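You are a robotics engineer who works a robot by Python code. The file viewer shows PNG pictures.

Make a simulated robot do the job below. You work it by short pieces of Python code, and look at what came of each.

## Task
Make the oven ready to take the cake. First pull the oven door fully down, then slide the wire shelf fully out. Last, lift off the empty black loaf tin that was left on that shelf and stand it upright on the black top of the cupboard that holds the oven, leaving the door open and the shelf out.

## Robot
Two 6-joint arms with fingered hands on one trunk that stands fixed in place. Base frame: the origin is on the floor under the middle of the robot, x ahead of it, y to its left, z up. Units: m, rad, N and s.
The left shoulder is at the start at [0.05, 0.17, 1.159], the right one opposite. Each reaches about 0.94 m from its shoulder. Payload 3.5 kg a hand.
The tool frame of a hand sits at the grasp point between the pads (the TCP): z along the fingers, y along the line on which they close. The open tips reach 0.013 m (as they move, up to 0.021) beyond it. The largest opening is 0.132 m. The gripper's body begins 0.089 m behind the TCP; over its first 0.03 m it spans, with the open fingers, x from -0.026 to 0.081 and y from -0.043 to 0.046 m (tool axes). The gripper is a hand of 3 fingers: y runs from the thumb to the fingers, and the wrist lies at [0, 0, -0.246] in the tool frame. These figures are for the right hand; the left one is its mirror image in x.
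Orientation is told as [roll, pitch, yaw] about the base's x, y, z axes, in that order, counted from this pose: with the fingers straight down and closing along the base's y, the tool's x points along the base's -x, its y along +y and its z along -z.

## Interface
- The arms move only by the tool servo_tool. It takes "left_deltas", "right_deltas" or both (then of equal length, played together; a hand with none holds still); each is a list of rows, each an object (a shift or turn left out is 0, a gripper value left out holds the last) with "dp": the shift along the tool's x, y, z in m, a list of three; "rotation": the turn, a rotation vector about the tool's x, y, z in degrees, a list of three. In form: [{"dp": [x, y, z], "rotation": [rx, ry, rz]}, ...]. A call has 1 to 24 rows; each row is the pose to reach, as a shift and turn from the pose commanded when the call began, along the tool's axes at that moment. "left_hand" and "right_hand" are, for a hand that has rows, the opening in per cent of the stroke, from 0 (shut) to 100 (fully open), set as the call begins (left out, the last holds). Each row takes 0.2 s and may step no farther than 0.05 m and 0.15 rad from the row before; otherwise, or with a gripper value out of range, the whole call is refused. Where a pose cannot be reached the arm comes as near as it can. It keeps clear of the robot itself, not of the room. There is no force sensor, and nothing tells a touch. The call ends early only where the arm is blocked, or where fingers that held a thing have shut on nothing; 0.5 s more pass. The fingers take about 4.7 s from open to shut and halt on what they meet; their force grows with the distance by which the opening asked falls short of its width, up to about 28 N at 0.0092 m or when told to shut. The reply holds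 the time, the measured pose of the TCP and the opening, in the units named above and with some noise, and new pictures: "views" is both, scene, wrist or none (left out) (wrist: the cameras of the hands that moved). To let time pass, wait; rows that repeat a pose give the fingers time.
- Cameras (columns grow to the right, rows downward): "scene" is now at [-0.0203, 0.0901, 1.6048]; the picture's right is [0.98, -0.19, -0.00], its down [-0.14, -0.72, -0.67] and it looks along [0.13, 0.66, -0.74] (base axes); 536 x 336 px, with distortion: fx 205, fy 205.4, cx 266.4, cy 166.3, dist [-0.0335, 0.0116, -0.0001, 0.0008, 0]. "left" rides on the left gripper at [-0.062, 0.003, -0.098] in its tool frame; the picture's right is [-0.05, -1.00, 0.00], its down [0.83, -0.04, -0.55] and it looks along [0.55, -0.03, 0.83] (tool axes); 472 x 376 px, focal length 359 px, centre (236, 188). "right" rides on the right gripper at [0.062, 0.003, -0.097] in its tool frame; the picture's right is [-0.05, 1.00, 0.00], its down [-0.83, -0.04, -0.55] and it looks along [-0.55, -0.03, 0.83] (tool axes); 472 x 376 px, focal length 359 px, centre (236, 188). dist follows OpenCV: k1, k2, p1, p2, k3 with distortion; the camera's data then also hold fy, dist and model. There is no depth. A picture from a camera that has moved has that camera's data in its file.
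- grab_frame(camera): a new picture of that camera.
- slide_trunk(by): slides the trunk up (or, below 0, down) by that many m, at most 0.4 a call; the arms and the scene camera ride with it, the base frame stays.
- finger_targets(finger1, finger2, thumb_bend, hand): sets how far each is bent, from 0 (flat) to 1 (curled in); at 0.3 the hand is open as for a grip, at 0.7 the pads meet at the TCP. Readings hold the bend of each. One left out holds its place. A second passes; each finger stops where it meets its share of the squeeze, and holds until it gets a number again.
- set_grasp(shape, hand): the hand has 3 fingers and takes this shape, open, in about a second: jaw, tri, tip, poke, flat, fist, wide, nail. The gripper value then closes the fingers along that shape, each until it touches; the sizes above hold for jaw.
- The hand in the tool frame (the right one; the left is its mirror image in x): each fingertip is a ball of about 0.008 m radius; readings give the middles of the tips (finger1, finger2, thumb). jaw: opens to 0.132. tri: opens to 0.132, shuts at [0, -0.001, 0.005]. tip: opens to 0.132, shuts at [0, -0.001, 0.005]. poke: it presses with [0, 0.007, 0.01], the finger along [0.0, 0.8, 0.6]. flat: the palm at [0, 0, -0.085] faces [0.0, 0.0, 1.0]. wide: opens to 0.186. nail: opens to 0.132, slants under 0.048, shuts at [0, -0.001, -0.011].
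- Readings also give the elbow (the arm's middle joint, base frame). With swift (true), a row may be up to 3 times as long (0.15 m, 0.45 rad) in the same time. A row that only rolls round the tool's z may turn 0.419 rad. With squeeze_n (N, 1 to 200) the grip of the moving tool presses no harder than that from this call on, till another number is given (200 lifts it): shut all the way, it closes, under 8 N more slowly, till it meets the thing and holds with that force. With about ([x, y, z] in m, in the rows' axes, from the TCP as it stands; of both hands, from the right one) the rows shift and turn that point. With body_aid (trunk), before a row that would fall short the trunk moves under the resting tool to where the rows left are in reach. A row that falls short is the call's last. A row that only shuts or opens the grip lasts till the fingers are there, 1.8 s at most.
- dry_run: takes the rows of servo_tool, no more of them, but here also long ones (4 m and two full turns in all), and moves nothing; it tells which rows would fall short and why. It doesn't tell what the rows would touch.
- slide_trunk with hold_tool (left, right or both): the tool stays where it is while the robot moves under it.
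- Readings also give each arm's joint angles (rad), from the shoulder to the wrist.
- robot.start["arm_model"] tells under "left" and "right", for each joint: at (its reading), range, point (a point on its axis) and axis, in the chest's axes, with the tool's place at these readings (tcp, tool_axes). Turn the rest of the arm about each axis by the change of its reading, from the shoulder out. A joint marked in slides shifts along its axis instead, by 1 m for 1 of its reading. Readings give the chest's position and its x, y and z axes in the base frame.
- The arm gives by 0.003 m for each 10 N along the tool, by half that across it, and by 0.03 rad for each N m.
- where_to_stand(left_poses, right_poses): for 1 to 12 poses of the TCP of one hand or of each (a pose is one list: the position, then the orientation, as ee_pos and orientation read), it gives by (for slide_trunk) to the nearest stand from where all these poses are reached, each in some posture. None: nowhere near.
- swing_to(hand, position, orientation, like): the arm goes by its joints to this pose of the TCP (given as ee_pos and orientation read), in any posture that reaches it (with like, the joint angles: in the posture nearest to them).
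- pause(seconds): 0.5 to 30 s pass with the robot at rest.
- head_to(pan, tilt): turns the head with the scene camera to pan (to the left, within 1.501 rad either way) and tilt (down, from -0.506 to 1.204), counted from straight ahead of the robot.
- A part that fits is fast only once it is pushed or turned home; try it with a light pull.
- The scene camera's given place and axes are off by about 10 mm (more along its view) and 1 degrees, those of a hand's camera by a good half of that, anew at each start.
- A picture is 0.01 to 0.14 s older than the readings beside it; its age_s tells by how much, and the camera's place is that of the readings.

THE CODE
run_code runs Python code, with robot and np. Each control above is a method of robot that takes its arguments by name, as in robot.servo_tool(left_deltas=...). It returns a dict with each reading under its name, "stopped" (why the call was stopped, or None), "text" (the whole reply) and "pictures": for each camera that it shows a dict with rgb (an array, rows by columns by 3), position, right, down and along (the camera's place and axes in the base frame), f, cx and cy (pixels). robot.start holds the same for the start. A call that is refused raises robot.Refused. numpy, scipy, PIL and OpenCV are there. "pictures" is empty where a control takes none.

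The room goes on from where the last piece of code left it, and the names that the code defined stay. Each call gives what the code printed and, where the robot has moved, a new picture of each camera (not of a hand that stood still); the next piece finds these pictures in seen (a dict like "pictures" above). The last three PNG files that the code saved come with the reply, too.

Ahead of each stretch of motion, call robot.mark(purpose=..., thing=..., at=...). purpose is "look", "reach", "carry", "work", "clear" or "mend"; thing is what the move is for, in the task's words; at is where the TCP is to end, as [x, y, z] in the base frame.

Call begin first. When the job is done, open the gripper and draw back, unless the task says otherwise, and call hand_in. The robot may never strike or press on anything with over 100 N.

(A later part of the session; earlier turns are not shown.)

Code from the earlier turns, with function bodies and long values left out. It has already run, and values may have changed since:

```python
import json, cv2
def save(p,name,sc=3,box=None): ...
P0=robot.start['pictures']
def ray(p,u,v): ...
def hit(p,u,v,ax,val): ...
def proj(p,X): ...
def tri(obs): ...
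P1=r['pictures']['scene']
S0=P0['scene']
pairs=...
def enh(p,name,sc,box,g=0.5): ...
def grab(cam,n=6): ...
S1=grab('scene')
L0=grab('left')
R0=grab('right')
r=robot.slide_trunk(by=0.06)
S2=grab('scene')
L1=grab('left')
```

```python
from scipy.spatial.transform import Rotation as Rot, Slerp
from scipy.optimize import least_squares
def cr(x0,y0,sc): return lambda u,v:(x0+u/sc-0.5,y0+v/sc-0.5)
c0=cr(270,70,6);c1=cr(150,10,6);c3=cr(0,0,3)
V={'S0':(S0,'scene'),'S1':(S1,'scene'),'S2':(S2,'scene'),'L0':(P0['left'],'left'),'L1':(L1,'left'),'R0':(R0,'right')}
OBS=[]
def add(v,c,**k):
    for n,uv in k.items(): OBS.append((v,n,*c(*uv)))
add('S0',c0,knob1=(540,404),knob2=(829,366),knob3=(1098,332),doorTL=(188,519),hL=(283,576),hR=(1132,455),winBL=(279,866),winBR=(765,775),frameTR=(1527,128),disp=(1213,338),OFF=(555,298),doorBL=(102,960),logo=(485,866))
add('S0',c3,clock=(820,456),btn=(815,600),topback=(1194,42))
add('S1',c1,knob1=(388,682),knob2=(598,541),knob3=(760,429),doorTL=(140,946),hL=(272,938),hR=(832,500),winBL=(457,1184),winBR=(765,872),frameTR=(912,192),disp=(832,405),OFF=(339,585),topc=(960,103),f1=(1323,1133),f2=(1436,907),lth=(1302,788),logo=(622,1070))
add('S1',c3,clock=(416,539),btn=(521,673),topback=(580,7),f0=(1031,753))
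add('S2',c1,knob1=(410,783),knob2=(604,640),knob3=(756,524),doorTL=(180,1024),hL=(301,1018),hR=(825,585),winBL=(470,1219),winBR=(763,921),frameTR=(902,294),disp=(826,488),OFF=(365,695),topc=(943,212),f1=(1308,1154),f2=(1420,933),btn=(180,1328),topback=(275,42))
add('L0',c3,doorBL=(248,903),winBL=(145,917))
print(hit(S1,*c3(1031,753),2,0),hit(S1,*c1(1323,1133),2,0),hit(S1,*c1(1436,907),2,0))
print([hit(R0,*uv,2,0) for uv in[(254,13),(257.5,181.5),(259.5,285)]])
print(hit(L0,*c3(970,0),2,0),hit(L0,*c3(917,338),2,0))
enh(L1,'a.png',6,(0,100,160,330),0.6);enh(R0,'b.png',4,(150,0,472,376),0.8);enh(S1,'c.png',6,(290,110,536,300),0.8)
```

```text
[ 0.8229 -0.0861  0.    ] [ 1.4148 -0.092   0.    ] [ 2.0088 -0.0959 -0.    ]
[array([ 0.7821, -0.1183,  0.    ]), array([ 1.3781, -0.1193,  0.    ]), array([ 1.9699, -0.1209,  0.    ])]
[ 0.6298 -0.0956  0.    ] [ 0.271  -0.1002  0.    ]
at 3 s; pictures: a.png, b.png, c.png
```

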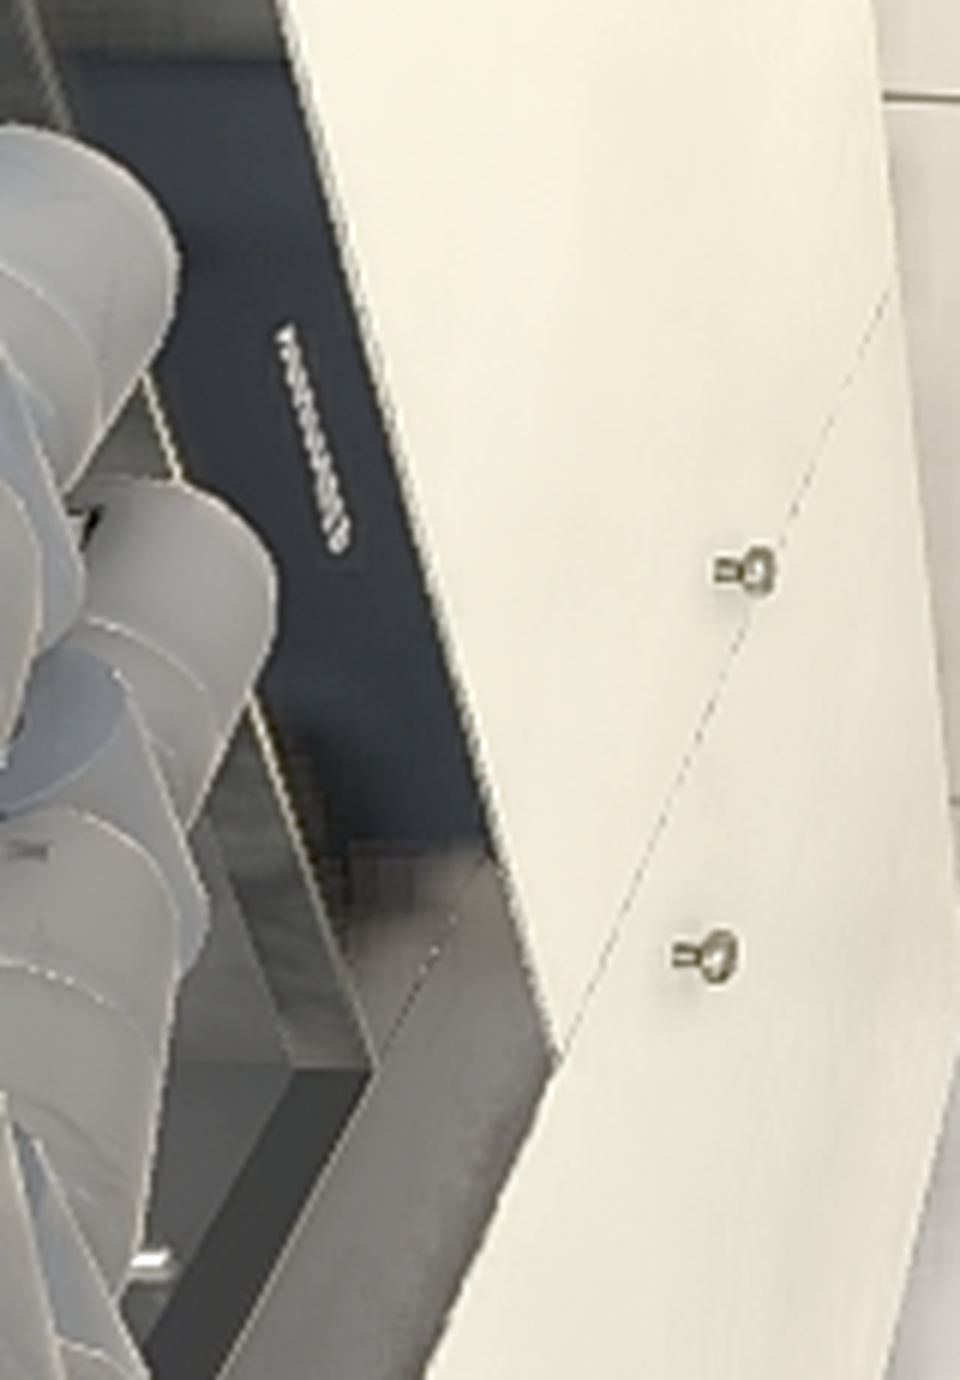

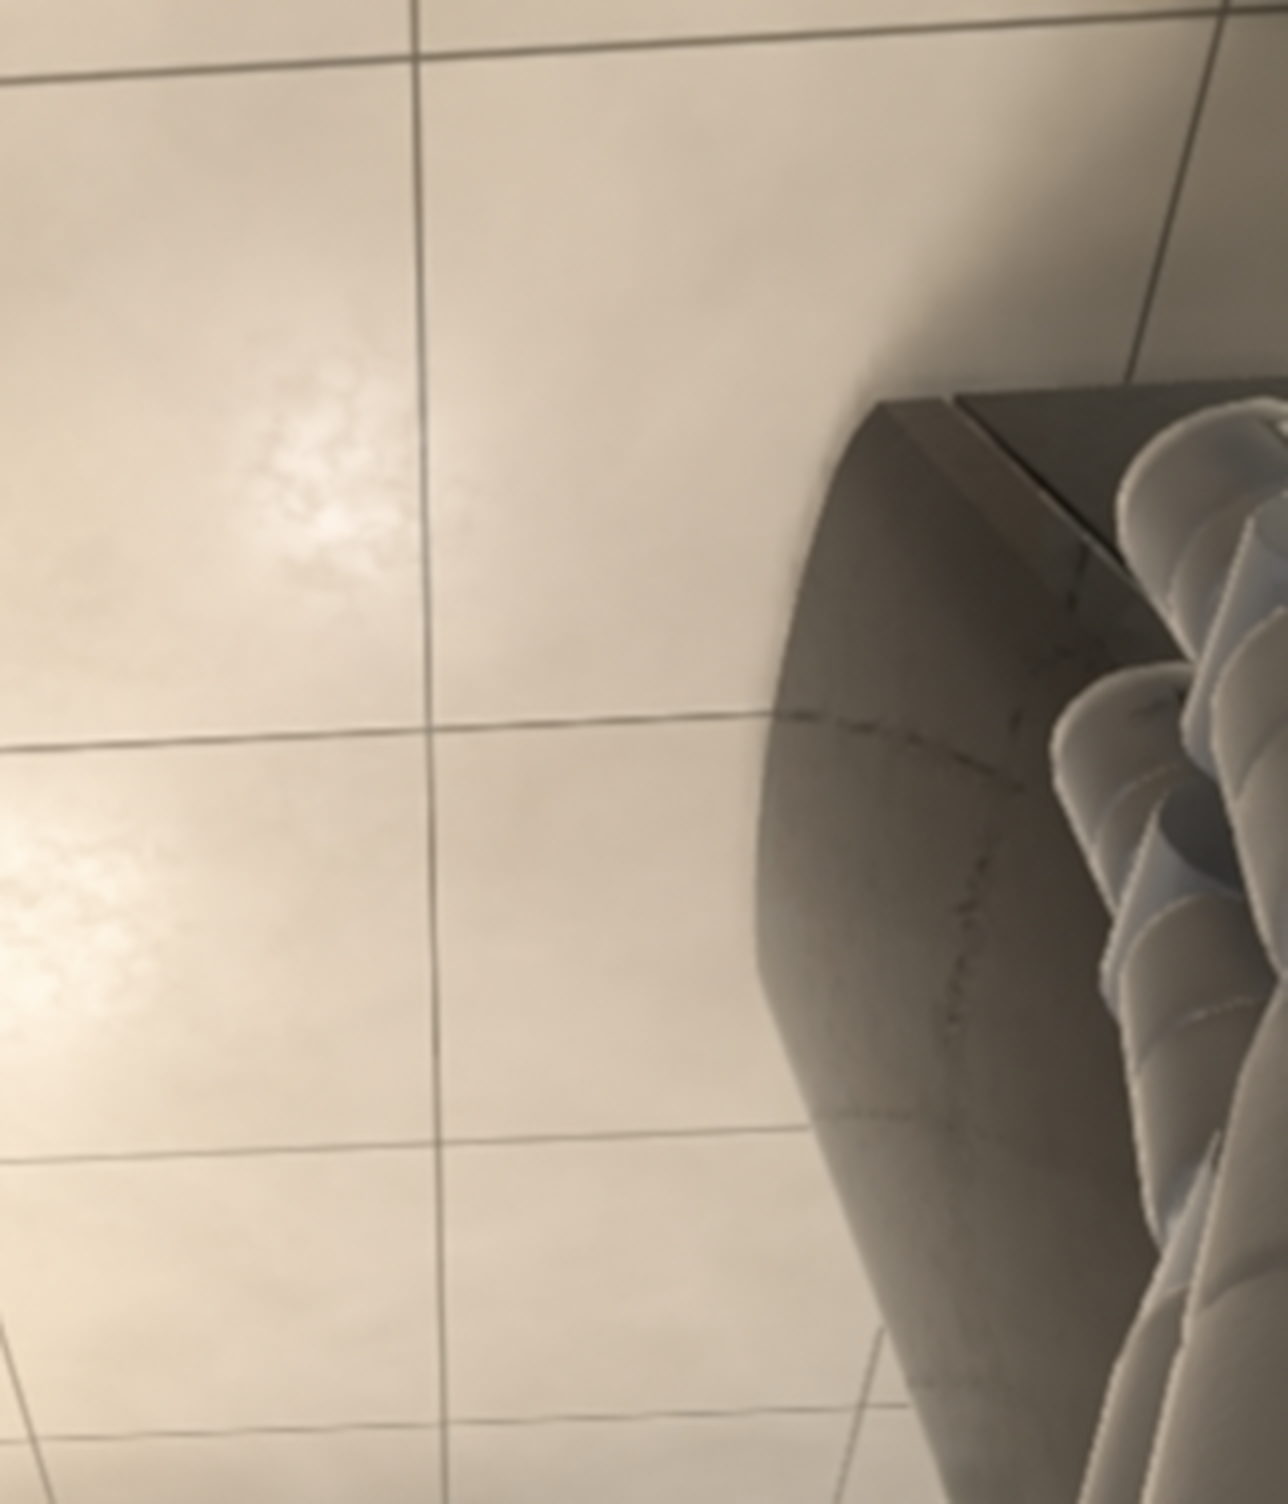

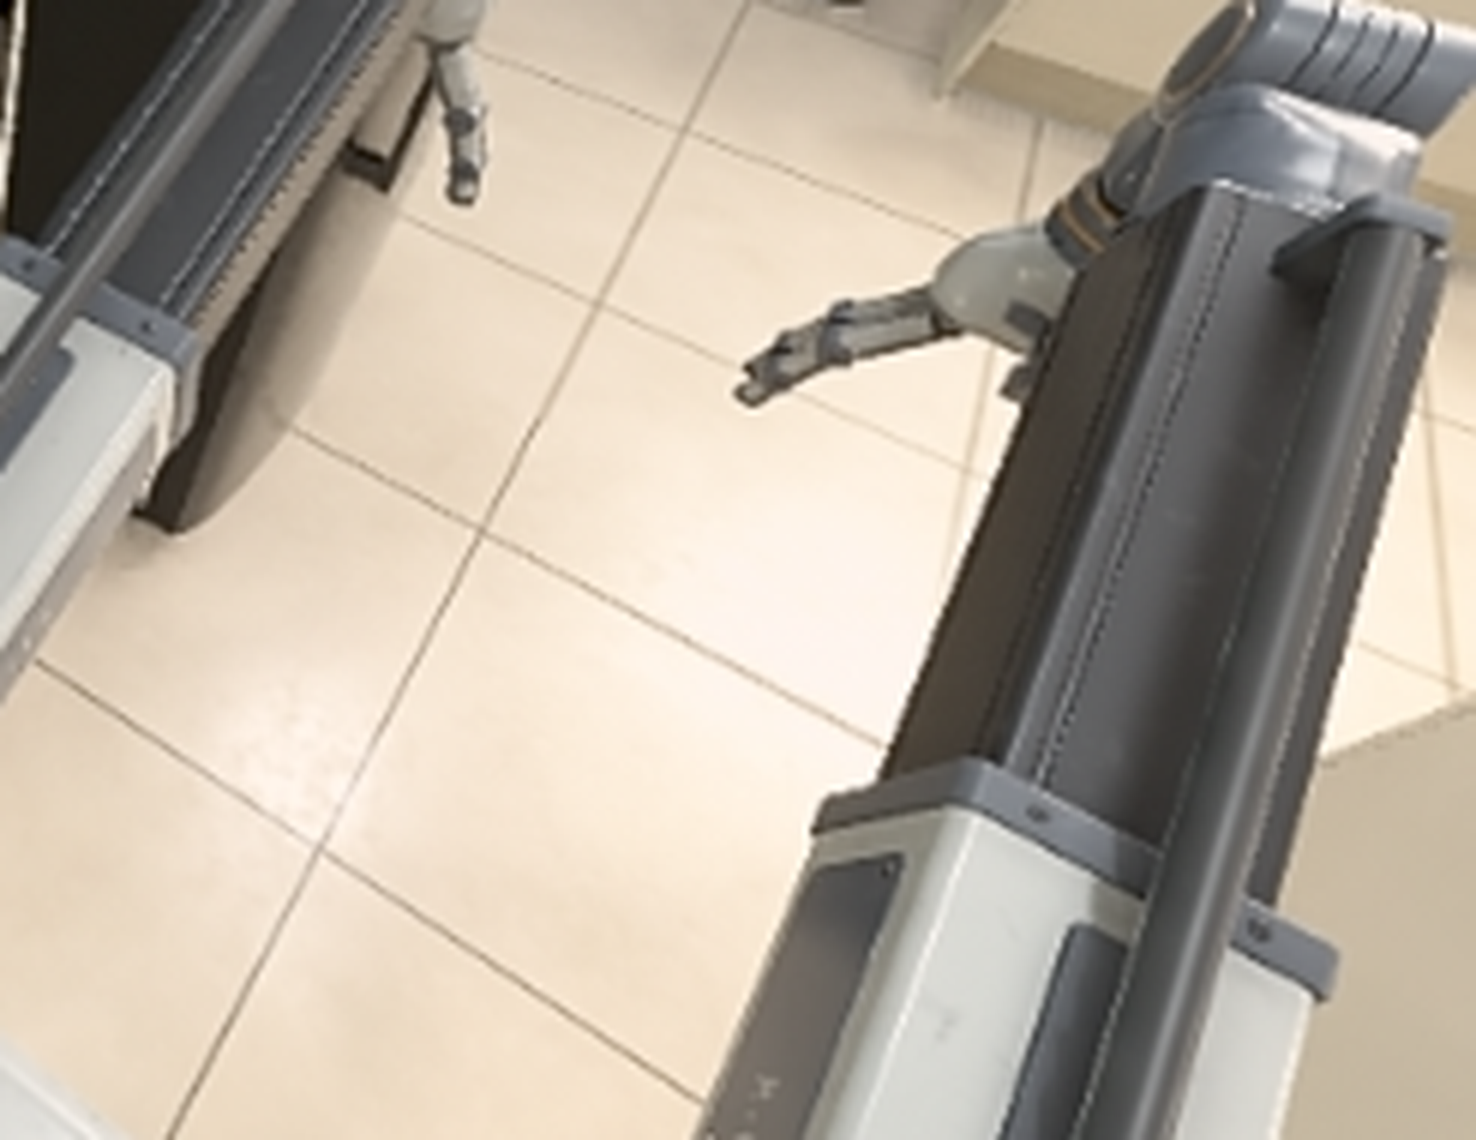

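```python
add('L1',cr(0,100,6),doorBL=(560,1060),winBL=(374,1068),logo=(313,440))
add('R0',cr(150,0,4),f0=(416,58),f1=(430,730),f2=(439,1142))
add('S1',cr(290,110,6),rf1=(750,393))
B0=np.diag([-1.,1,-1])
def o2R(o): return Rot.from_euler('xyz',o).as_matrix()@B0
def R2o(R): return Rot.from_matrix(R@B0).as_euler('xyz')
s=robot.start
KN={'lth':np.array(s['left_ee_pos'])+o2R(s['left_orientation'])@s['left_fingertips'][2],'rf1':np.array(s['right_ee_pos'])+o2R(s['right_orientation'])@s['right_fingertips'][0]}
def corr(p,e):
    C=np.stack([p['right'],p['down'],p['along']],1); q=dict(p)
    q['position']=p['position']+C@e[3:]; C=C@Rot.from_rotvec(e[:3]).as_matrix()
    q['right'],q['down'],q['along']=C.T; return q
CONS=[lambda X:[X[f][2]/0.002 for f in('f0','f1','f2')],
 lambda X:[(X['doorTL'][1]-X[k][1])/0.003 for k in('winBL','winBR','logo','OFF','disp')],
 lambda X:[(X['knob1'][2]-X[k][2])/0.001 for k in('knob2','knob3')]+[(X['hL'][2]-X['hR'][2])/0.003,(X['winBL'][2]-X['winBR'][2])/0.002],
 lambda X:list((X['lth']-KN['lth'])/0.002)+list((X['rf1']-KN['rf1'])/0.002)]
def BA():
    names=sorted({o[1] for o in OBS}); X0=[]
    for n in names:
        ob=[(V[v][0],u,w) for v,m,u,w in OBS if m==n]
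        X0.append(KN[n] if n in KN else tri(ob)[0])
    cams=['scene','left','right']
    def un(x): return {c:x[6*i:6*i+6] for i,c in enumerate(cams)},{n:x[18+3*i:21+3*i] for i,n in enumerate(names)}
    def f(x):
        E,X=un(x); PV={k:corr(p,E[c]) for k,(p,c) in V.items()}; r=[]
        for v,n,u,w in OBS: r+=list((proj(PV[v],X[n])[0]-[u,w])/(0.5 if V[v][1]=='scene' else 1.0))
        for c in cams:
            k=1 if c=='scene' else 0.6
            r+=list(E[c]/(k*np.array([.012,.012,.012,.007,.007,.012])))
        for c in CONS: r+=c(X)
        return np.array(r)
    sol=least_squares(f,np.r_[np.zeros(18),np.ravel(X0)],loss='soft_l1',x_scale=0.01)
    E,X=un(sol.x); sd=un(np.sqrt(np.diag(np.linalg.inv(sol.jac.T@sol.jac))))
    print('cost',sol.cost,len(sol.fun)); 
    for c in cams: print(c,E[c],sd[0][c])
    for n in names: print(n,X[n],sd[1][n])
    print([(o[0],o[1],np.round(sol.fun[2*i:2*i+2],1)) for i,o in enumerate(OBS) if np.abs(sol.fun[2*i:2*i+2]).max()>2])
    return E,X
E,X=BA()
s0,s1,s2=[corr(p,E['scene']) for p in(S0,S1,S2)]
zh=(X['hL'][2]+X['hR'][2])/2
for uv in[(400,595),(500,602),(600,599),(700,589),(800,573),(900,552),(1000,522),(1080,488)]: print('h',hit(s0,*c0(*uv),2,zh))
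for uv in[(400,503),(500,470),(600,449),(700,435),(800,426),(900,424),(1000,430)]: print('refl',hit(s0,*c0(*uv),2,zh))
for uv in[(400,888),(500,832),(600,765),(700,688),(780,612)]: print('h1',hit(s1,*c1(*uv),2,zh))
for uv in[(400,752),(500,672),(600,605),(700,555),(780,522)]: print('refl1',hit(s1,*c1(*uv),2,zh))
```

```text
cost 20.297339754411773 158
scene [-0.0154 -0.0044 -0.0051 -0.0006 -0.0024 -0.0246] [0.0033 0.0029 0.0023 0.0022 0.003  0.0023]
left [-0.0038  0.0003  0.0032  0.0004  0.0005 -0.0013] [0.0078 0.0052 0.0073 0.0036 0.0041 0.0062]
right [-0.0021  0.0091  0.0025  0.0021  0.0013  0.0071] [0.0044 0.005  0.0059 0.0047 0.0042 0.0094]
OFF [0.2883 0.4473 1.322 ] [0.0038 0.0047 0.0044]
btn [0.0627 0.447  1.0211] [0.0031 0.0163 0.0255]
clock [0.0623 0.4414 1.2572] [0.0028 0.0139 0.0133]
disp [0.6822 0.4477 1.2477] [0.0088 0.0047 0.0053]
doorBL [0.1395 0.4508 0.7421] [0.0029 0.0045 0.0087]
doorTL [0.1438 0.448  1.2185] [0.0022 0.0039 0.0046]
f0 [ 0.7937 -0.1065  0.0002] [0.0063 0.0046 0.002 ]
f1 [ 1.3869 -0.1067  0.    ] [0.007  0.0051 0.002 ]
f2 [ 1.9729 -0.1059  0.    ] [0.0113 0.0069 0.002 ]
frameTR [0.7506 0.4461 1.3536] [0.0205 0.0102 0.0081]
hL [0.1903 0.4271 1.1927] [0.0056 0.011  0.0135]
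hR [0.6594 0.4273 1.1933] [0.0193 0.0104 0.0133]
knob1 [0.2884 0.4293 1.2785] [0.0062 0.0075 0.0072]
knob2 [0.4317 0.4294 1.2785] [0.0088 0.0074 0.0073]
knob3 [0.5752 0.4307 1.2785] [0.0112 0.0072 0.0073]
logo [0.4338 0.4478 0.7897] [0.0038 0.0037 0.0068]
lth [0.6836 0.0946 1.1139] [0.002  0.0018 0.0019]
rf1 [ 0.6714 -0.0958  1.0738] [0.0022 0.0017 0.0023]
topback [0.7726 1.0697 1.3984] [0.0278 0.0357 0.0093]
topc [0.7717 0.434  1.3984] [0.029  0.0151 0.0101]
winBL [0.2589 0.4474 0.8492] [0.0029 0.0036 0.0065]
winBR [0.6377 0.4492 0.8496] [0.0063 0.0041 0.0068]
[('S0', 'hL', array([ 2. , -0.3])), ('S0', 'hR', array([-0.4, -2. ])), ('S1', 'hR', array([0.7, 2.3]))]
h [0.2366 0.4053 1.193 ]
h [0.2807 0.3925 1.193 ]
h [0.3276 0.3853 1.193 ]
h [0.3775 0.382  1.193 ]
h [0.4307 0.3821 1.193 ]
h [0.4877 0.3851 1.193 ]
h [0.5512 0.3936 1.193 ]
h [0.61  0.407 1.193]
refl [0.2613 0.462  1.193 ]
refl [0.3217 0.4748 1.193 ]
refl [0.3807 0.4798 1.193 ]
refl [0.439  0.4799 1.193 ]
refl [0.4964 0.4765 1.193 ]
refl [0.5512 0.4679 1.193 ]
refl [0.6016 0.4536 1.193 ]
h1 [0.2498 0.4033 1.193 ]
h1 [0.3063 0.3916 1.193 ]
h1 [0.3741 0.3844 1.193 ]
h1 [0.4564 0.382  1.193 ]
h1 [0.5422 0.3881 1.193 ]
refl1 [0.3177 0.4752 1.193 ]
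refl1 [0.3993 0.4804 1.193 ]
refl1 [0.4826 0.4776 1.193 ]
refl1 [0.5613 0.4629 1.193 ]
refl1 [0.6232 0.4453 1.193 ]
at 3 s; pictures: none, as the robot has not moved
```

```python
for z in(1.0,1.03,1.06,1.09):
    print(z,[hit(s1,*c3(*uv),2,z)[:2] for uv in[(803,795),(1060,1005),(457,950),(565,825)]],[hit(s0,*c3(*uv),2,z)[:2] for uv in[(660,770),(800,740),(990,905),(1022,1005)]])
# arm's collar
print([hit(s1,*c3(*uv),0,0.32) for uv in[(868,452),(966,497)]],[hit(s1,*cr(290,110,6)(*uv),0,0.326) for uv in[(985,757),(1338,955)]],hit(s1,*cr(290,110,6)(818,800),0,0.35))
def Rh(pitch,yaw=0): # hand pointing +y, fingers on top, pitch>0 = pointing down
    return Rot.from_euler('xyz',[90-pitch,0,yaw],degrees=True).as_matrix()@B0
def pose(p,R): return list(map(float,p))+list(map(float,R2o(R)))
H=np.array([0.437,0.46,0.755]); h0=np.array([0.437,0.397,1.172])
def bar(th): return H+Rot.from_euler('x',th,degrees=True).apply(h0-H)
for th,pt in[(0,20),(0,30),(30,15),(45,10),(60,5),(60,-5),(70,0),(75,0),(80,-5),(90,0),(90,-10),(90,-20),(90,-30)]:
    R=Rh(pt); w=robot.where_to_stand(right_poses=[pose(bar(th)+0.015*R[:,2],R)]); print(th,pt,bar(th),w['text'])
```

```text
1.0 [array([0.1521, 0.1443]), array([ 0.151 , -0.1127]), array([-0.1211,  0.2977]), array([-0.0041,  0.3025])] [array([-0.1231,  0.2973]), array([0.0177, 0.3009]), array([0.1523, 0.1293]), array([0.1514, 0.0602])]
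1.03 [array([0.1458, 0.1396]), array([ 0.1449, -0.105 ]), array([-0.1142,  0.2856]), array([-0.0028,  0.2902])] [array([-0.1184,  0.2866]), array([0.0157, 0.2901]), array([0.1438, 0.1267]), array([0.143 , 0.0609])]
1.06 [array([0.1396, 0.1349]), array([ 0.1387, -0.0973]), array([-0.1073,  0.2735]), array([-0.0015,  0.2779])] [array([-0.1136,  0.276 ]), array([0.0137, 0.2792]), array([0.1354, 0.1241]), array([0.1346, 0.0617])]
1.09 [array([0.1333, 0.1302]), array([ 0.1325, -0.0896]), array([-0.1004,  0.2614]), array([-0.0002,  0.2655])] [array([-0.1088,  0.2654]), array([0.0117, 0.2684]), array([0.1269, 0.1215]), array([0.1262, 0.0624])]
[array([0.32  , 0.2104, 1.2848]), array([0.32  , 0.1273, 1.2905])] [array([ 0.326 , -0.1285,  1.2794]), array([ 0.326 , -0.2124,  1.274 ])] [ 0.35   -0.1279  1.1911]
0 20 [0.437 0.397 1.172] by: -0.2
0 30 [0.437 0.397 1.172] by: -0.2
30 15 [0.437  0.1969 1.0846] by: -0.4
45 10 [0.437  0.1206 1.0053] by: 0.0
60 5 [0.437  0.0674 0.9089] by: 0.0
60 -5 [0.437  0.0674 0.9089] by: -0.1
70 0 [0.437  0.0466 0.8384] by: -0.1
75 0 [0.437  0.0409 0.8021] by: -0.1
80 -5 [0.437  0.0384 0.7654] by: -0.2
90 0 [0.437 0.043 0.692] by: -0.3
90 -10 [0.437 0.043 0.692] by: -0.3
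90 -20 [0.437 0.043 0.692] by: -0.3
90 -30 [0.437 0.043 0.692] by: -0.4
at 3 s; pictures: scene
```

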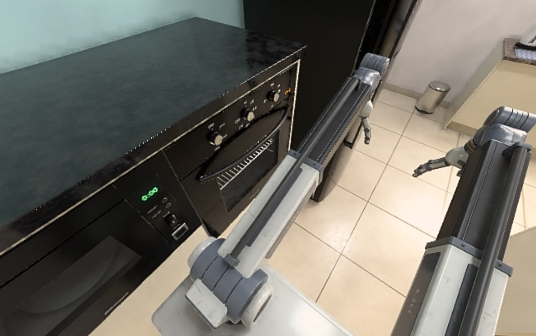

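```python
last=robot.grab_frame(camera='scene')
print([k for k in last.keys()])
CMD={}
def sync(h,rr):
    CMD[h]=(np.array(rr[h+'_ee_pos']),o2R(rr[h+'_orientation']))
CMD['left']=(np.array([0.683,0.17,1.177]),o2R([-0.001,0.003,-0.001]));CMD['right']=(np.array([0.6837,-0.17,1.1394]),o2R([0.004,0.0005,0]))
ZS=1.219
def deltas(h,poses):
    p0,R0_=CMD[h]
    return [{'dp':[float(x) for x in R0_.T@(p-p0)],'rotation':[float(x) for x in Rot.from_matrix(R0_.T@R).as_rotvec(degrees=True)]} for p,R in poses]
def ik(h,p,R,zs=None):
    S=np.array([0.05,0.17 if h=='left' else -0.17,zs or ZS]); d=p-0.246*R[:,2]-S; L=np.linalg.norm(d)
    return np.round([L,np.degrees(np.arctan2(d[1],d[0])),np.degrees(np.arcsin(d[2]/L)),np.degrees(np.arccos(d@R[:,2]/L))],3)
def ease(n,a=0.25):
    t=np.linspace(0,1,2001); v=np.minimum(1,np.minimum(t,1-t)/a); s=np.cumsum(v); s/=s[-1]
    return np.interp(np.arange(1,n+1)/n,t,s)
from scipy.special import comb
def bez(h,ctrl,R1,n,rspan=(0,1),a=0.25):
    p0,R0_=CMD[h]; C=np.array([p0]+[np.array(c,float) for c in ctrl]); k=len(C)-1
    t=np.linspace(0,1,501); Pp=sum(comb(k,i)*((1-t)**(k-i)*t**i)[:,None]*C[i] for i in range(k+1))
    sl=np.r_[0,np.cumsum(np.linalg.norm(np.diff(Pp,axis=0),axis=1))]; sl=sl/sl[-1] if sl[-1]>1e-6 else t
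    S=Slerp([0,1],Rot.from_matrix([R0_,R1]))
    return [(np.array([np.interp(s,sl,Pp[:,j]) for j in range(3)]),S(float(np.clip((s-rspan[0])/(rspan[1]-rspan[0]),0,1))).as_matrix()) for s in ease(n,a)]
def steps(h,poses):
    q=[CMD[h]]+list(poses)
    return round(max(np.linalg.norm(b[0]-a[0]) for a,b in zip(q,q[1:])),4),round(max(Rot.from_matrix(a[1].T@b[1]).magnitude() for a,b in zip(q,q[1:])),4)
def dry(**k):
    for h,ps in k.items(): print(h,'steps',steps(h,ps),'ik',ik(h,*ps[-1]))
    d=robot.dry_run(**{h+'_deltas':deltas(h,ps) for h,ps in k.items()}); print(d['text']); return d
def rep(r,hs=('left','right')):
    global ZS
    ZS=r['chest position'][2]+0.001
    print('t',r['time_s'],'stopped',r['stopped'],'chest',r['chest position'])
    for h in hs:
        print(h,r[h+'_ee_pos'],np.degrees(r[h+'_orientation']).round(1),'err mm',(1000*(np.array(r[h+'_ee_pos'])-CMD[h][0])).round(1),'deg',Rot.from_matrix(o2R(r[h+'_orientation'])@CMD[h][1].T).as_rotvec(degrees=True).round(2),'open',r[h+'_opening'],r[h+'_bend'],r[h+'_fingertips'],r[h+'_joint angles'])
    extra=[l for l in r['text'].split('\n') if not l.startswith(('left_','right_','time_s','trunk travel','chest','head'))]
    if extra: print(extra)
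def go(left=None,right=None,**kw):
    k={h:ps for h,ps in(('left',left),('right',right)) if ps}
    r=robot.servo_tool(**{h+'_deltas':deltas(h,ps) for h,ps in k.items()},**kw)
    for h,ps in k.items(): CMD[h]=ps[-1]
    rep(r,k.keys()); return r
def campose(h,p,R):
    sg=-1 if h=='left' else 1; ref=P0[h]; R0_=o2R(robot.start[h+'_orientation']); p0=np.array(robot.start[h+'_ee_pos'])
    q=dict(ref); q['position']=p+R@R0_.T@(ref['position']-p0)
    for k in('right','down','along'): q[k]=R@R0_.T@ref[k]
    return q
RL=Rot.from_euler('zxy',[-60,15,-12],degrees=True).as_matrix()@B0
WL=np.array([0.60,0.14,1.575]); pL=WL+0.246*RL[:,2]
print(pL,RL[:,2],ik('left',pL,RL),proj(campose('left',pL,RL),np.array([[0.465,0.397,1.172],[0.145,0.27,1.09],[0.145,0.448,1.218],[0.45,0.49,0.95],[0.45,0.2,0.95],[0.45,0.0,0.76]])))
Rg=Rh(25); pg=np.array([0.465,0.397,1.172])
pre=pg-0.10*Rg[:,2]
n=18
lp=bez('left',[pL],RL,12); lp+= [lp[-1]]*(n-12)
rp=bez('right',[[0.50,0.0,1.2],pre],Rg,n)
print([ik('right',*q) for q in rp[::3]])
d=dry(left=lp,right=rp)
```

```text
['stopped', 'text', 'taken', 'pictures']
[0.6494 0.2037 1.3426] [ 0.2008  0.2588 -0.9448] [  0.656  -3.122  32.875 110.872] [[323.2892 283.8118]
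 [611.0693 340.303 ]
 [483.1843 469.8596]
 [310.0618 205.4161]
 [470.1585  85.5108]
 [601.5704 -93.5523]]
[array([  0.652,  -0.028,  14.869, 104.897]), array([  0.612,   1.23 ,  17.046, 106.678]), array([  0.552,   5.426,  19.631, 105.939]), array([ 0.508, 12.507, 19.759, 98.323]), array([ 0.488, 21.952, 16.744, 84.071]), array([ 0.493, 29.894, 12.486, 70.457])]
left steps (np.float64(0.0191), 0.1186) ik [  0.656  -3.122  32.875 110.872]
right steps (np.float64(0.0401), 0.0837) ik [ 0.496 31.41  11.533 67.772]
every row is in reach
left fingertips at the last pose, as now bent (base frame): [[0.716, 0.231, 1.362], [0.703, 0.251, 1.364], [0.588, 0.168, 1.318]]
right fingertips at the last pose, as now bent (base frame): [[0.452, 0.342, 1.279], [0.476, 0.342, 1.279], [0.464, 0.278, 1.145]]
at 3 s; pictures: scene
```

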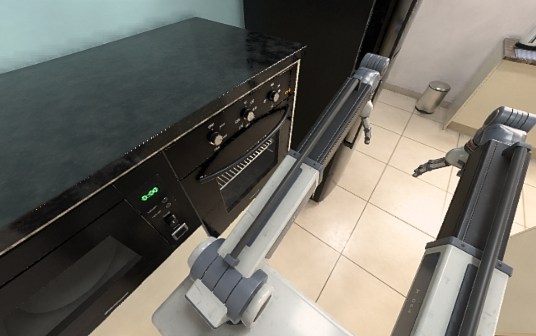

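```python
robot.mark(purpose="reach",thing="oven door handle",at=[float(x) for x in pre])
r=go(left=lp,right=rp,right_hand=34)
rA=r
S3=grab('scene');L3=grab('left');R3=grab('right')
enh(S3,'a.png',6,(150,10,400,250));enh(L3,'b.png',3,None,0.6);enh(R3,'c.png',3,None,0.6)
```

```text
t 7.6 stopped None chest [0.0003, -0.0003, 1.2176]
left [0.6492, 0.2028, 1.3448] [ 18.1   6.6 -57. ] err mm [-0.2 -0.9  2.2] deg [ 0.09 -0.09  0.34] open 0.1322 [0.3, 0.3, 0.3] [[-0.0116, 0.0734, 0.006], [0.0117, 0.0735, 0.0056], [-0.0002, -0.0752, 0.004]] [-0.059, 2.152, 0.0, 0.237, -0.298, -1.943, 0.476]
right [0.4631, 0.306, 1.2148] [65.  -0.1  0. ] err mm [-1.9 -0.4  0.5] deg [-0.03 -0.11 -0.  ] open 0.0437 [0.57, 0.57, 0.57] [[0.0124, 0.0298, 0.005], [-0.0113, 0.0305, 0.0055], [0.0001, -0.0322, 0.0045]] [-0.55, 1.778, 0.0, 0.073, 0.986, -1.183, -1.122]
["left joints allow a turn about the tool's z of: [3.491, -2.443]", "right joints allow a turn about the tool's z of: [4.014, -1.745]"]
at 8 s; pictures: scene, right, left, a.png, b.png, c.png
```

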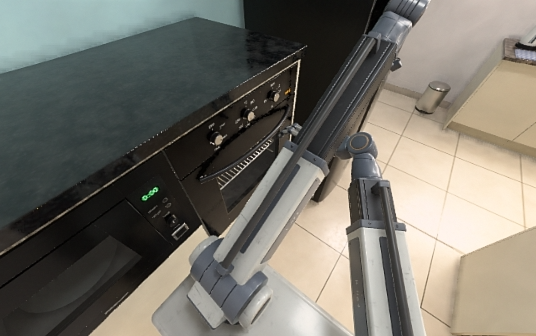

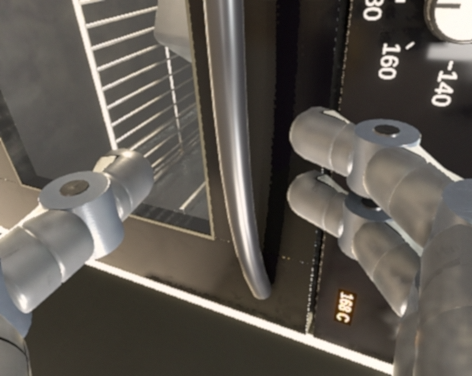

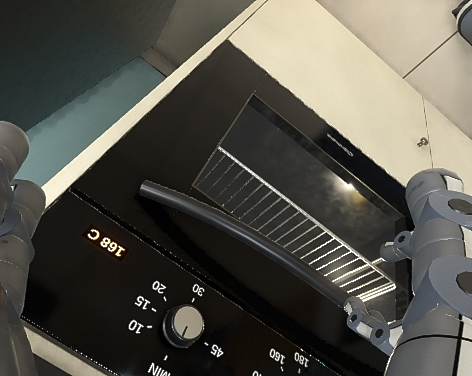

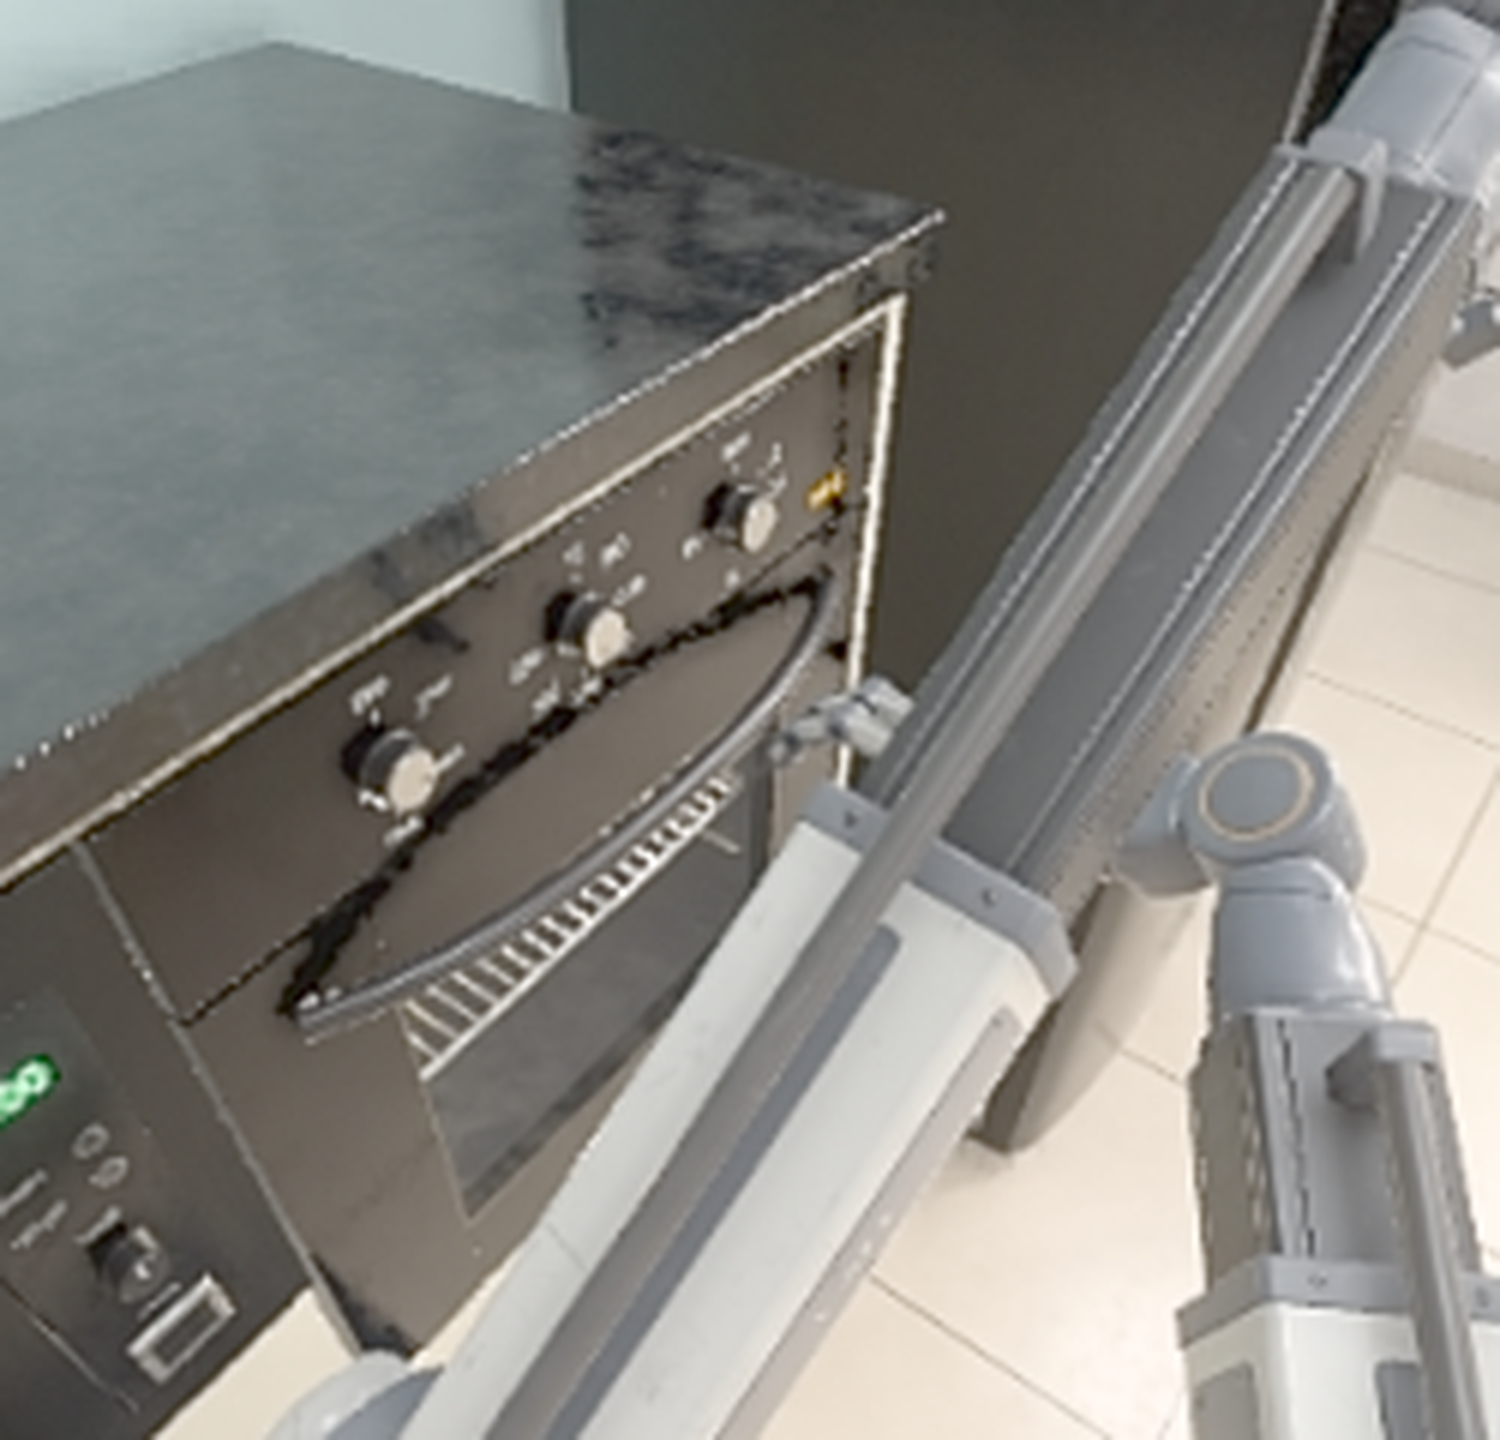

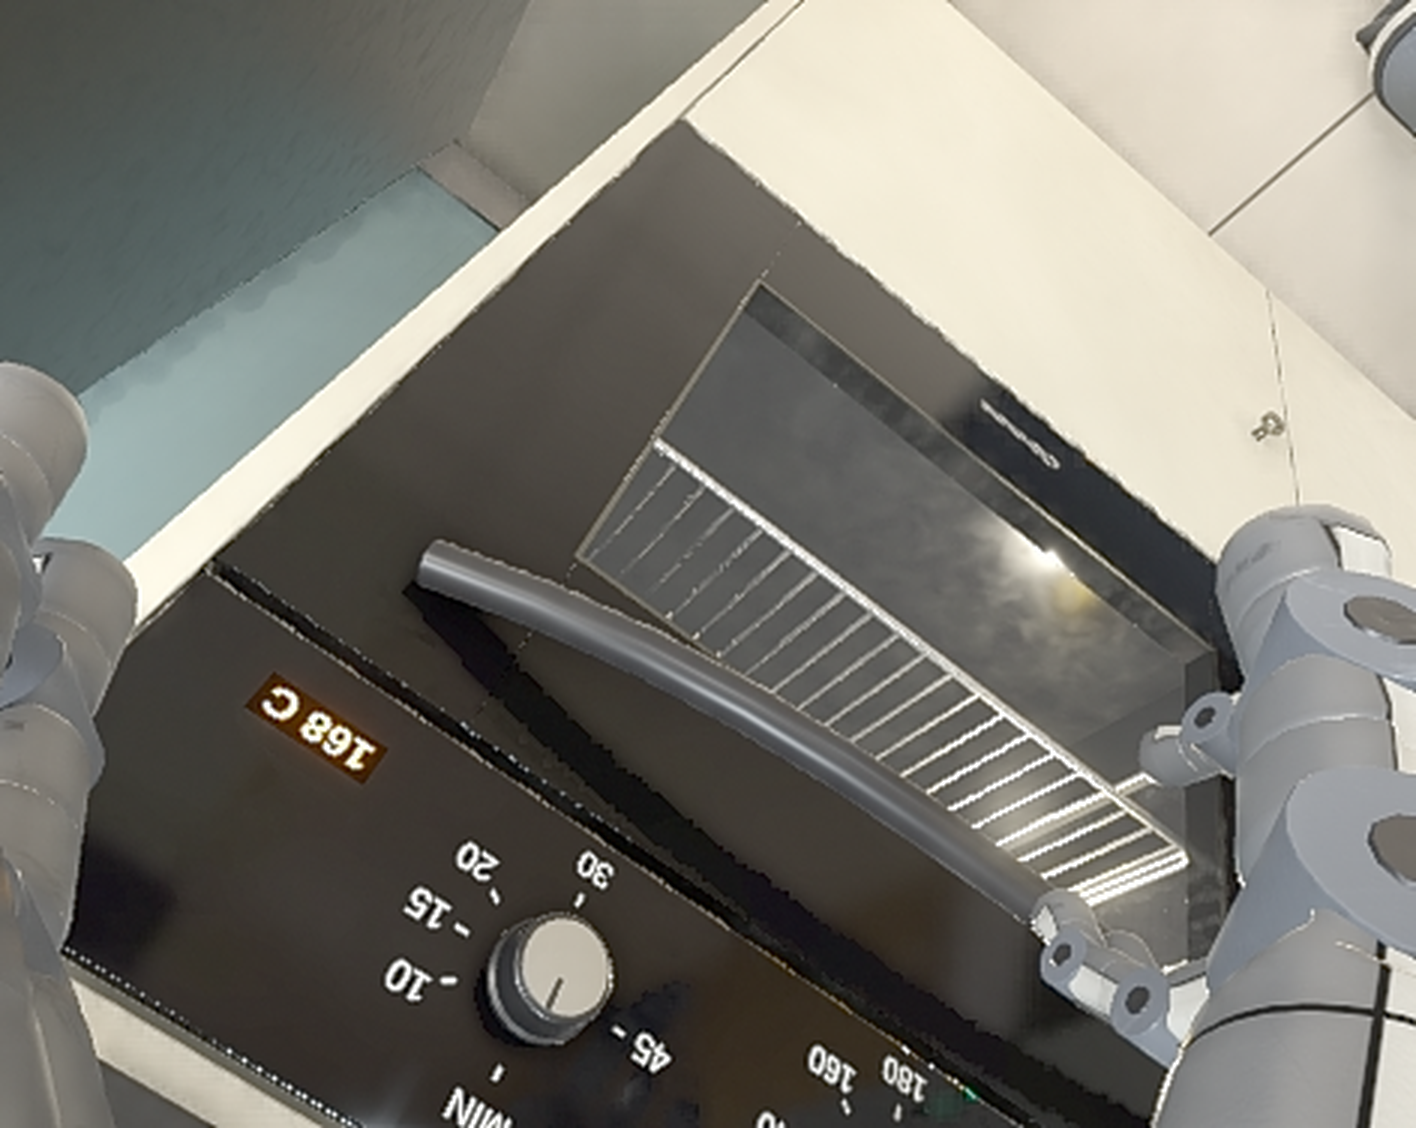

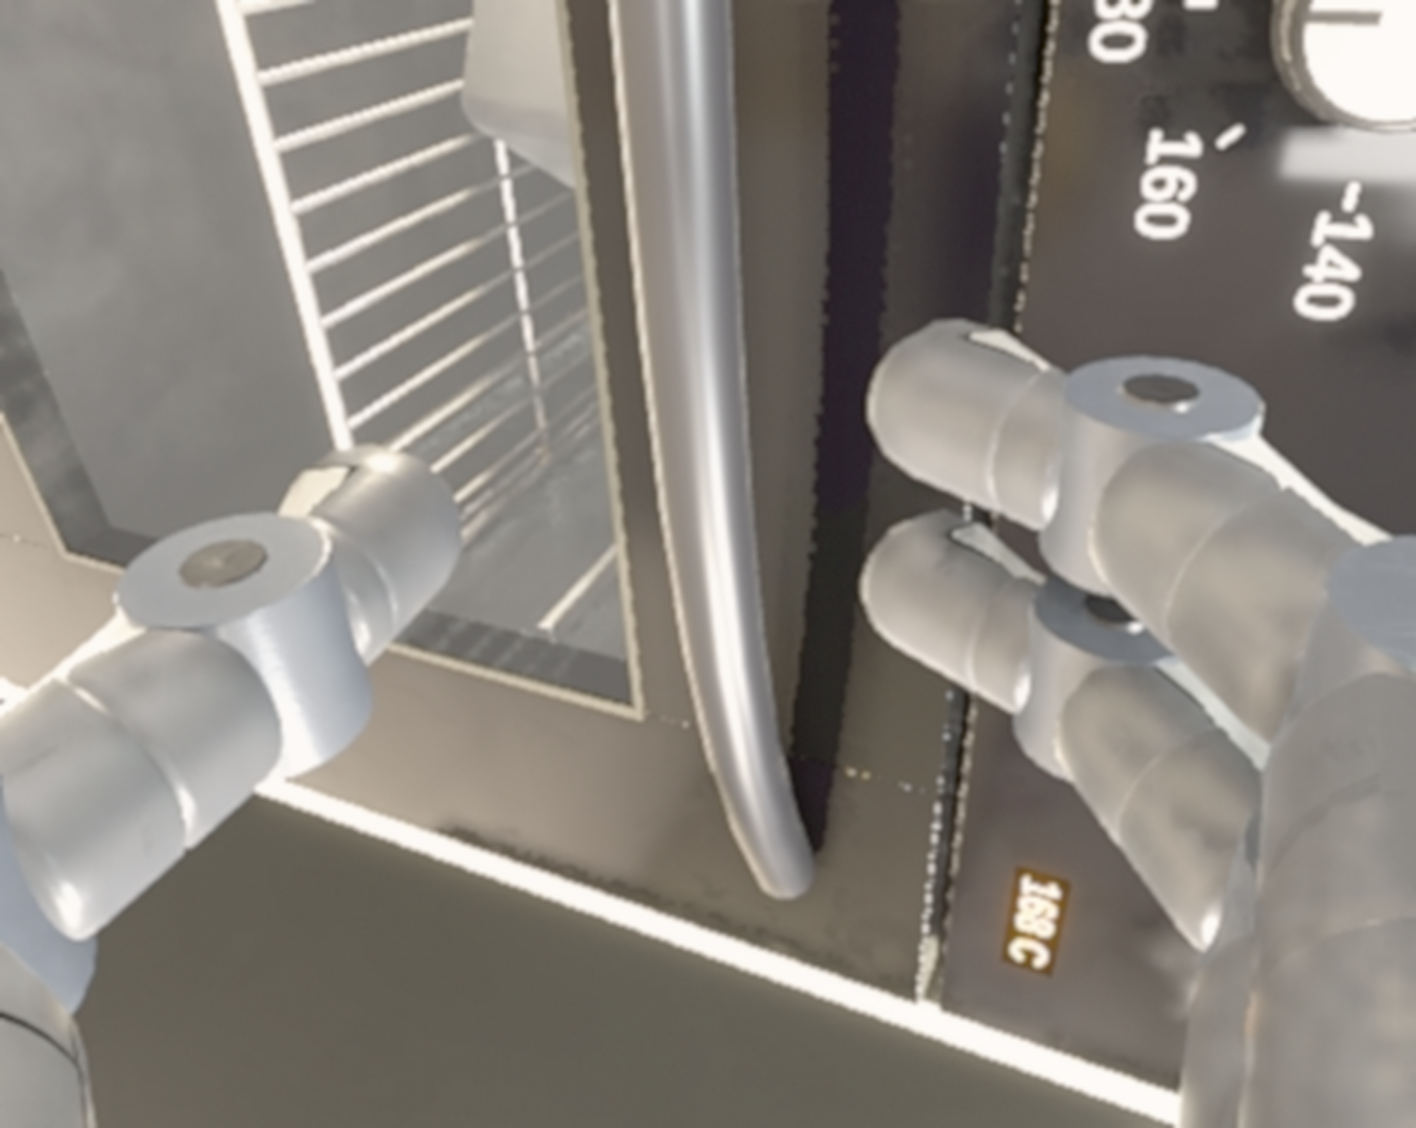

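```python
V['L3']=(L3,'left');V['R3']=(R3,'right');V['S3']=(S3,'scene')
OBS[:]=[o for o in OBS if o[1] not in('hL','hR')]
CONS[2]=lambda X:[(X['knob1'][2]-X[k][2])/0.001 for k in('knob2','knob3')]+[(X['winBL'][2]-X['winBR'][2])/0.001,(X['winTR'][0]-X['winBR'][0])/0.001,(X['doorBL'][2]-X['doorBR'][2])/0.004]
CONS[1]=lambda X:[(X['winTR'][1]-X[k][1])/0.0015 for k in('winBL','winBR','logo','OFF','disp','doorTL','doorTR','t160','doorBR')]
add('L3',c3,disp=(316,728),knob3=(567,965),winBR=(760,283),winTR=(578,557),logo=(1019,434),doorBR=(684,122),doorTR=(222,562),t160=(832,1070),k160=(846,1106),winBL=(1216,652),ck=(1273,425))
add('L1',cr(0,100,6),ck=(760,571));add('L0',c3,ck=(361,627))
add('R3',c3,disp=(1036,921),winBR=(65,555),winTR=(642,717),t160=(1168,184),k160=(1230,136),doorTR=(920,998))
add('S1',c1,t160=(1e9,0)); OBS.pop()
KN['doorBR']=np.array([0.74,0.448,0.745])
E,X=BA()
s0,s1,s2,s3=[corr(p,E['scene']) for p in(S0,S1,S2,S3)]; l3=corr(L3,E['left']); r3=corr(R3,E['right'])
# handle fit: y=y0+k(x-xc)^2 , z=zh , radius
edges=[(r3,c3(*uv)) for uv in[(612,20),(731,20),(626,200),(738,200),(650,400),(748,400),(680,600),(763,600),(715,770),(786,760)]]+[(l3,c3(*uv)) for uv in[(500,562),(480,607),(650,627),(630,677),(800,712),(775,757),(950,815),(920,850)]]
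cent=[(s0,c0(*uv)) for uv in[(400,595),(500,602),(600,599),(700,589),(800,573),(900,552),(1000,522)]]+[(s1,c1(*uv)) for uv in[(400,888),(500,832),(600,765),(700,688)]]
xs=np.linspace(0.15,0.75,1201)
def dist(p,uv,q):
    C=np.stack([xs,q[0]+q[1]*(xs-q[2])**2,0*xs+q[3]],1); o,d=ray(p,*uv); w=C-o
    return np.linalg.norm(w-np.outer(w@d,d),axis=1).min()
so=least_squares(lambda q:[dist(p,uv,q)-q[4] for p,uv in edges]+[0.4*dist(p,uv,q) for p,uv in cent],[0.397,0.7,0.445,1.172,0.01]);print(so.x,(so.fun*1000).round(1))
Rr=o2R(rA['right_orientation']);tips=np.array(rA['right_ee_pos'])+np.array(rA['right_fingertips'])@Rr.T
print((proj(l3,tips)+.5)*3,(proj(r3,tips)+.5)*3,(proj(s3,tips)+.5-[150,10])*6)
for z in(1.0,1.03,1.06):
    print(z,[hit(s1,*c3(*uv),2,z)[:2] for uv in[(803,795),(1060,1005),(457,950),(565,825)]],[hit(s0,*c3(*uv),2,z)[:2] for uv in[(660,770),(800,740),(990,905),(1022,1005)]])
```

```text
cost 20.055199736627024 189
scene [-0.0148 -0.0033 -0.0055 -0.0026 -0.0029 -0.0248] [0.003  0.0027 0.0017 0.0023 0.0027 0.0019]
left [-0.0025 -0.0033  0.0044  0.0022 -0.0039 -0.0023] [0.0047 0.0037 0.0036 0.0033 0.0032 0.0024]
right [-0.003   0.01    0.0057  0.0014  0.0022  0.0069] [0.0043 0.0041 0.004  0.0029 0.0023 0.0031]
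OFF [0.2893 0.4508 1.3208] [0.0023 0.0027 0.0029]
btn [0.0629 0.4523 1.0149] [0.003  0.0163 0.0256]
ck [0.1908 0.4367 0.4948] [0.0132 0.0073 0.0207]
clock [0.0622 0.4465 1.2539] [0.0026 0.014  0.0133]
disp [0.6824 0.4502 1.2488] [0.003  0.0023 0.0026]
doorBL [0.1404 0.4542 0.7372] [0.0025 0.0032 0.0051]
doorBR [0.7424 0.4515 0.7391] [0.0034 0.0026 0.0063]
doorTL [0.1439 0.4511 1.2168] [0.0016 0.0027 0.0035]
doorTR [0.7415 0.4518 1.2165] [0.003  0.0024 0.0028]
f0 [ 0.7957 -0.1051  0.0002] [0.0052 0.0039 0.002 ]
f1 [ 1.3896 -0.1064  0.    ] [0.0064 0.0044 0.002 ]
f2 [ 1.9771 -0.1063 -0.    ] [0.0104 0.0057 0.002 ]
frameTR [0.747  0.4455 1.356 ] [0.0195 0.0098 0.0075]
k160 [0.4566 0.4509 1.2568] [0.0028 0.0033 0.0027]
knob1 [0.2885 0.4315 1.2783] [0.0024 0.003  0.0028]
knob2 [0.4324 0.4317 1.2782] [0.0034 0.0032 0.0029]
knob3 [0.5767 0.433  1.2782] [0.0029 0.0025 0.0026]
logo [0.4377 0.4513 0.7835] [0.0023 0.0022 0.0041]
lth [0.6838 0.0952 1.1142] [0.002  0.0016 0.002 ]
rf1 [ 0.6718 -0.0952  1.074 ] [0.002  0.0016 0.002 ]
t160 [0.4656 0.451  1.2479] [0.0028 0.0027 0.0027]
topback [0.7694 1.067  1.4004] [0.0272 0.0353 0.009 ]
topc [0.7713 0.4353 1.3995] [0.029  0.0151 0.0099]
winBL [0.2599 0.4508 0.8446] [0.002  0.0023 0.0036]
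winBR [0.6424 0.4515 0.8447] [0.0027 0.0024 0.0036]
winTR [0.6426 0.451  1.1181] [0.0027 0.0022 0.003 ]
[]
[0.4003 0.6957 0.4423 1.1695 0.0096] [ 0.1  0.3  0.5  0.4  0.3  0.2  0.4 -0.3  0.8 -0.1 -1.4  0.5  1.  -0.5
  0.3 -0.4 -2.2  0.3  0.4  1.2  1.   0.5  0.1  0.3  0.6  0.5  0.5  0.9
  0.3]
[[1147.4501  974.3504]
 [1084.2434  932.0206]
 [1190.7116  766.3366]] [[982.2334 362.9008]
 [968.0477 562.5052]
 [375.3932 505.7345]] [[782.8373 754.7194]
 [806.4721 730.9057]
 [828.4649 836.772 ]]
1.0 [array([0.1519, 0.1457]), array([ 0.1508, -0.1116]), array([-0.1214,  0.2992]), array([-0.0043,  0.304 ])] [array([-0.1243,  0.2983]), array([0.0167, 0.3019]), array([0.1514, 0.13  ]), array([0.1505, 0.0609])]
1.03 [array([0.1456, 0.141 ]), array([ 0.1446, -0.1039]), array([-0.1145,  0.2871]), array([-0.003 ,  0.2917])] [array([-0.1195,  0.2876]), array([0.0147, 0.291 ]), array([0.1429, 0.1275]), array([0.142 , 0.0616])]
1.06 [array([0.1394, 0.1364]), array([ 0.1384, -0.0961]), array([-0.1076,  0.2751]), array([-0.0018,  0.2794])] [array([-0.1148,  0.277 ]), array([0.0127, 0.2802]), array([0.1344, 0.1249]), array([0.1336, 0.0623])]
at 8 s; pictures: none, as the robot has not moved
```

```python
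h0=np.array([0.465,0.4003,1.1695])
pg=h0+0.011*Rg[:,2]
robot.mark(purpose="reach",thing="oven door handle",at=[float(x) for x in pg])
r=go(right=bez('right',[pg],Rg,6))
R4=grab('right');L4=grab('left');rB=r
enh(R4,'a.png',2,None,0.6)
r=go(right=[CMD['right']],right_hand=0)
R5=grab('right');L5=grab('left');rC=r
enh(L5,'b.png',3,None,0.6);enh(R5,'c.png',2,None,0.6)
```

```text
t 9.2 stopped None chest [0.0005, 0.0002, 1.2171]
right [0.4641, 0.4107, 1.1649] [65.  -0.1  0. ] err mm [-0.9  0.4  0. ] deg [-0.03 -0.11 -0.  ] open 0.0437 [0.57, 0.57, 0.57] [[0.0124, 0.0298, 0.005], [-0.0113, 0.0305, 0.0055], [0.0001, -0.0322, 0.0045]] [-0.712, 1.667, 0.0, 0.127, 0.962, -0.988, -1.126]
["right joints allow a turn about the tool's z of: [4.014, -1.745]"]
t 11.8 stopped None chest [0.0008, 0.0006, 1.217]
right [0.4644, 0.4111, 1.1625] [65.  -0.1  0. ] err mm [-0.6  0.8 -2.4] deg [-0.03 -0.11 -0.  ] open 0.0 [0.73, 0.73, 0.7] [[0.0122, 0.0018, 0.003], [-0.0122, 0.0024, 0.0034], [-0.0005, -0.0024, 0.0016]] [-0.714, 1.663, 0.0, 0.127, 0.965, -0.986, -1.127]
["right joints allow a turn about the tool's z of: [4.014, -1.745]"]
at 12 s; pictures: scene, right, a.png, b.png, c.png
```

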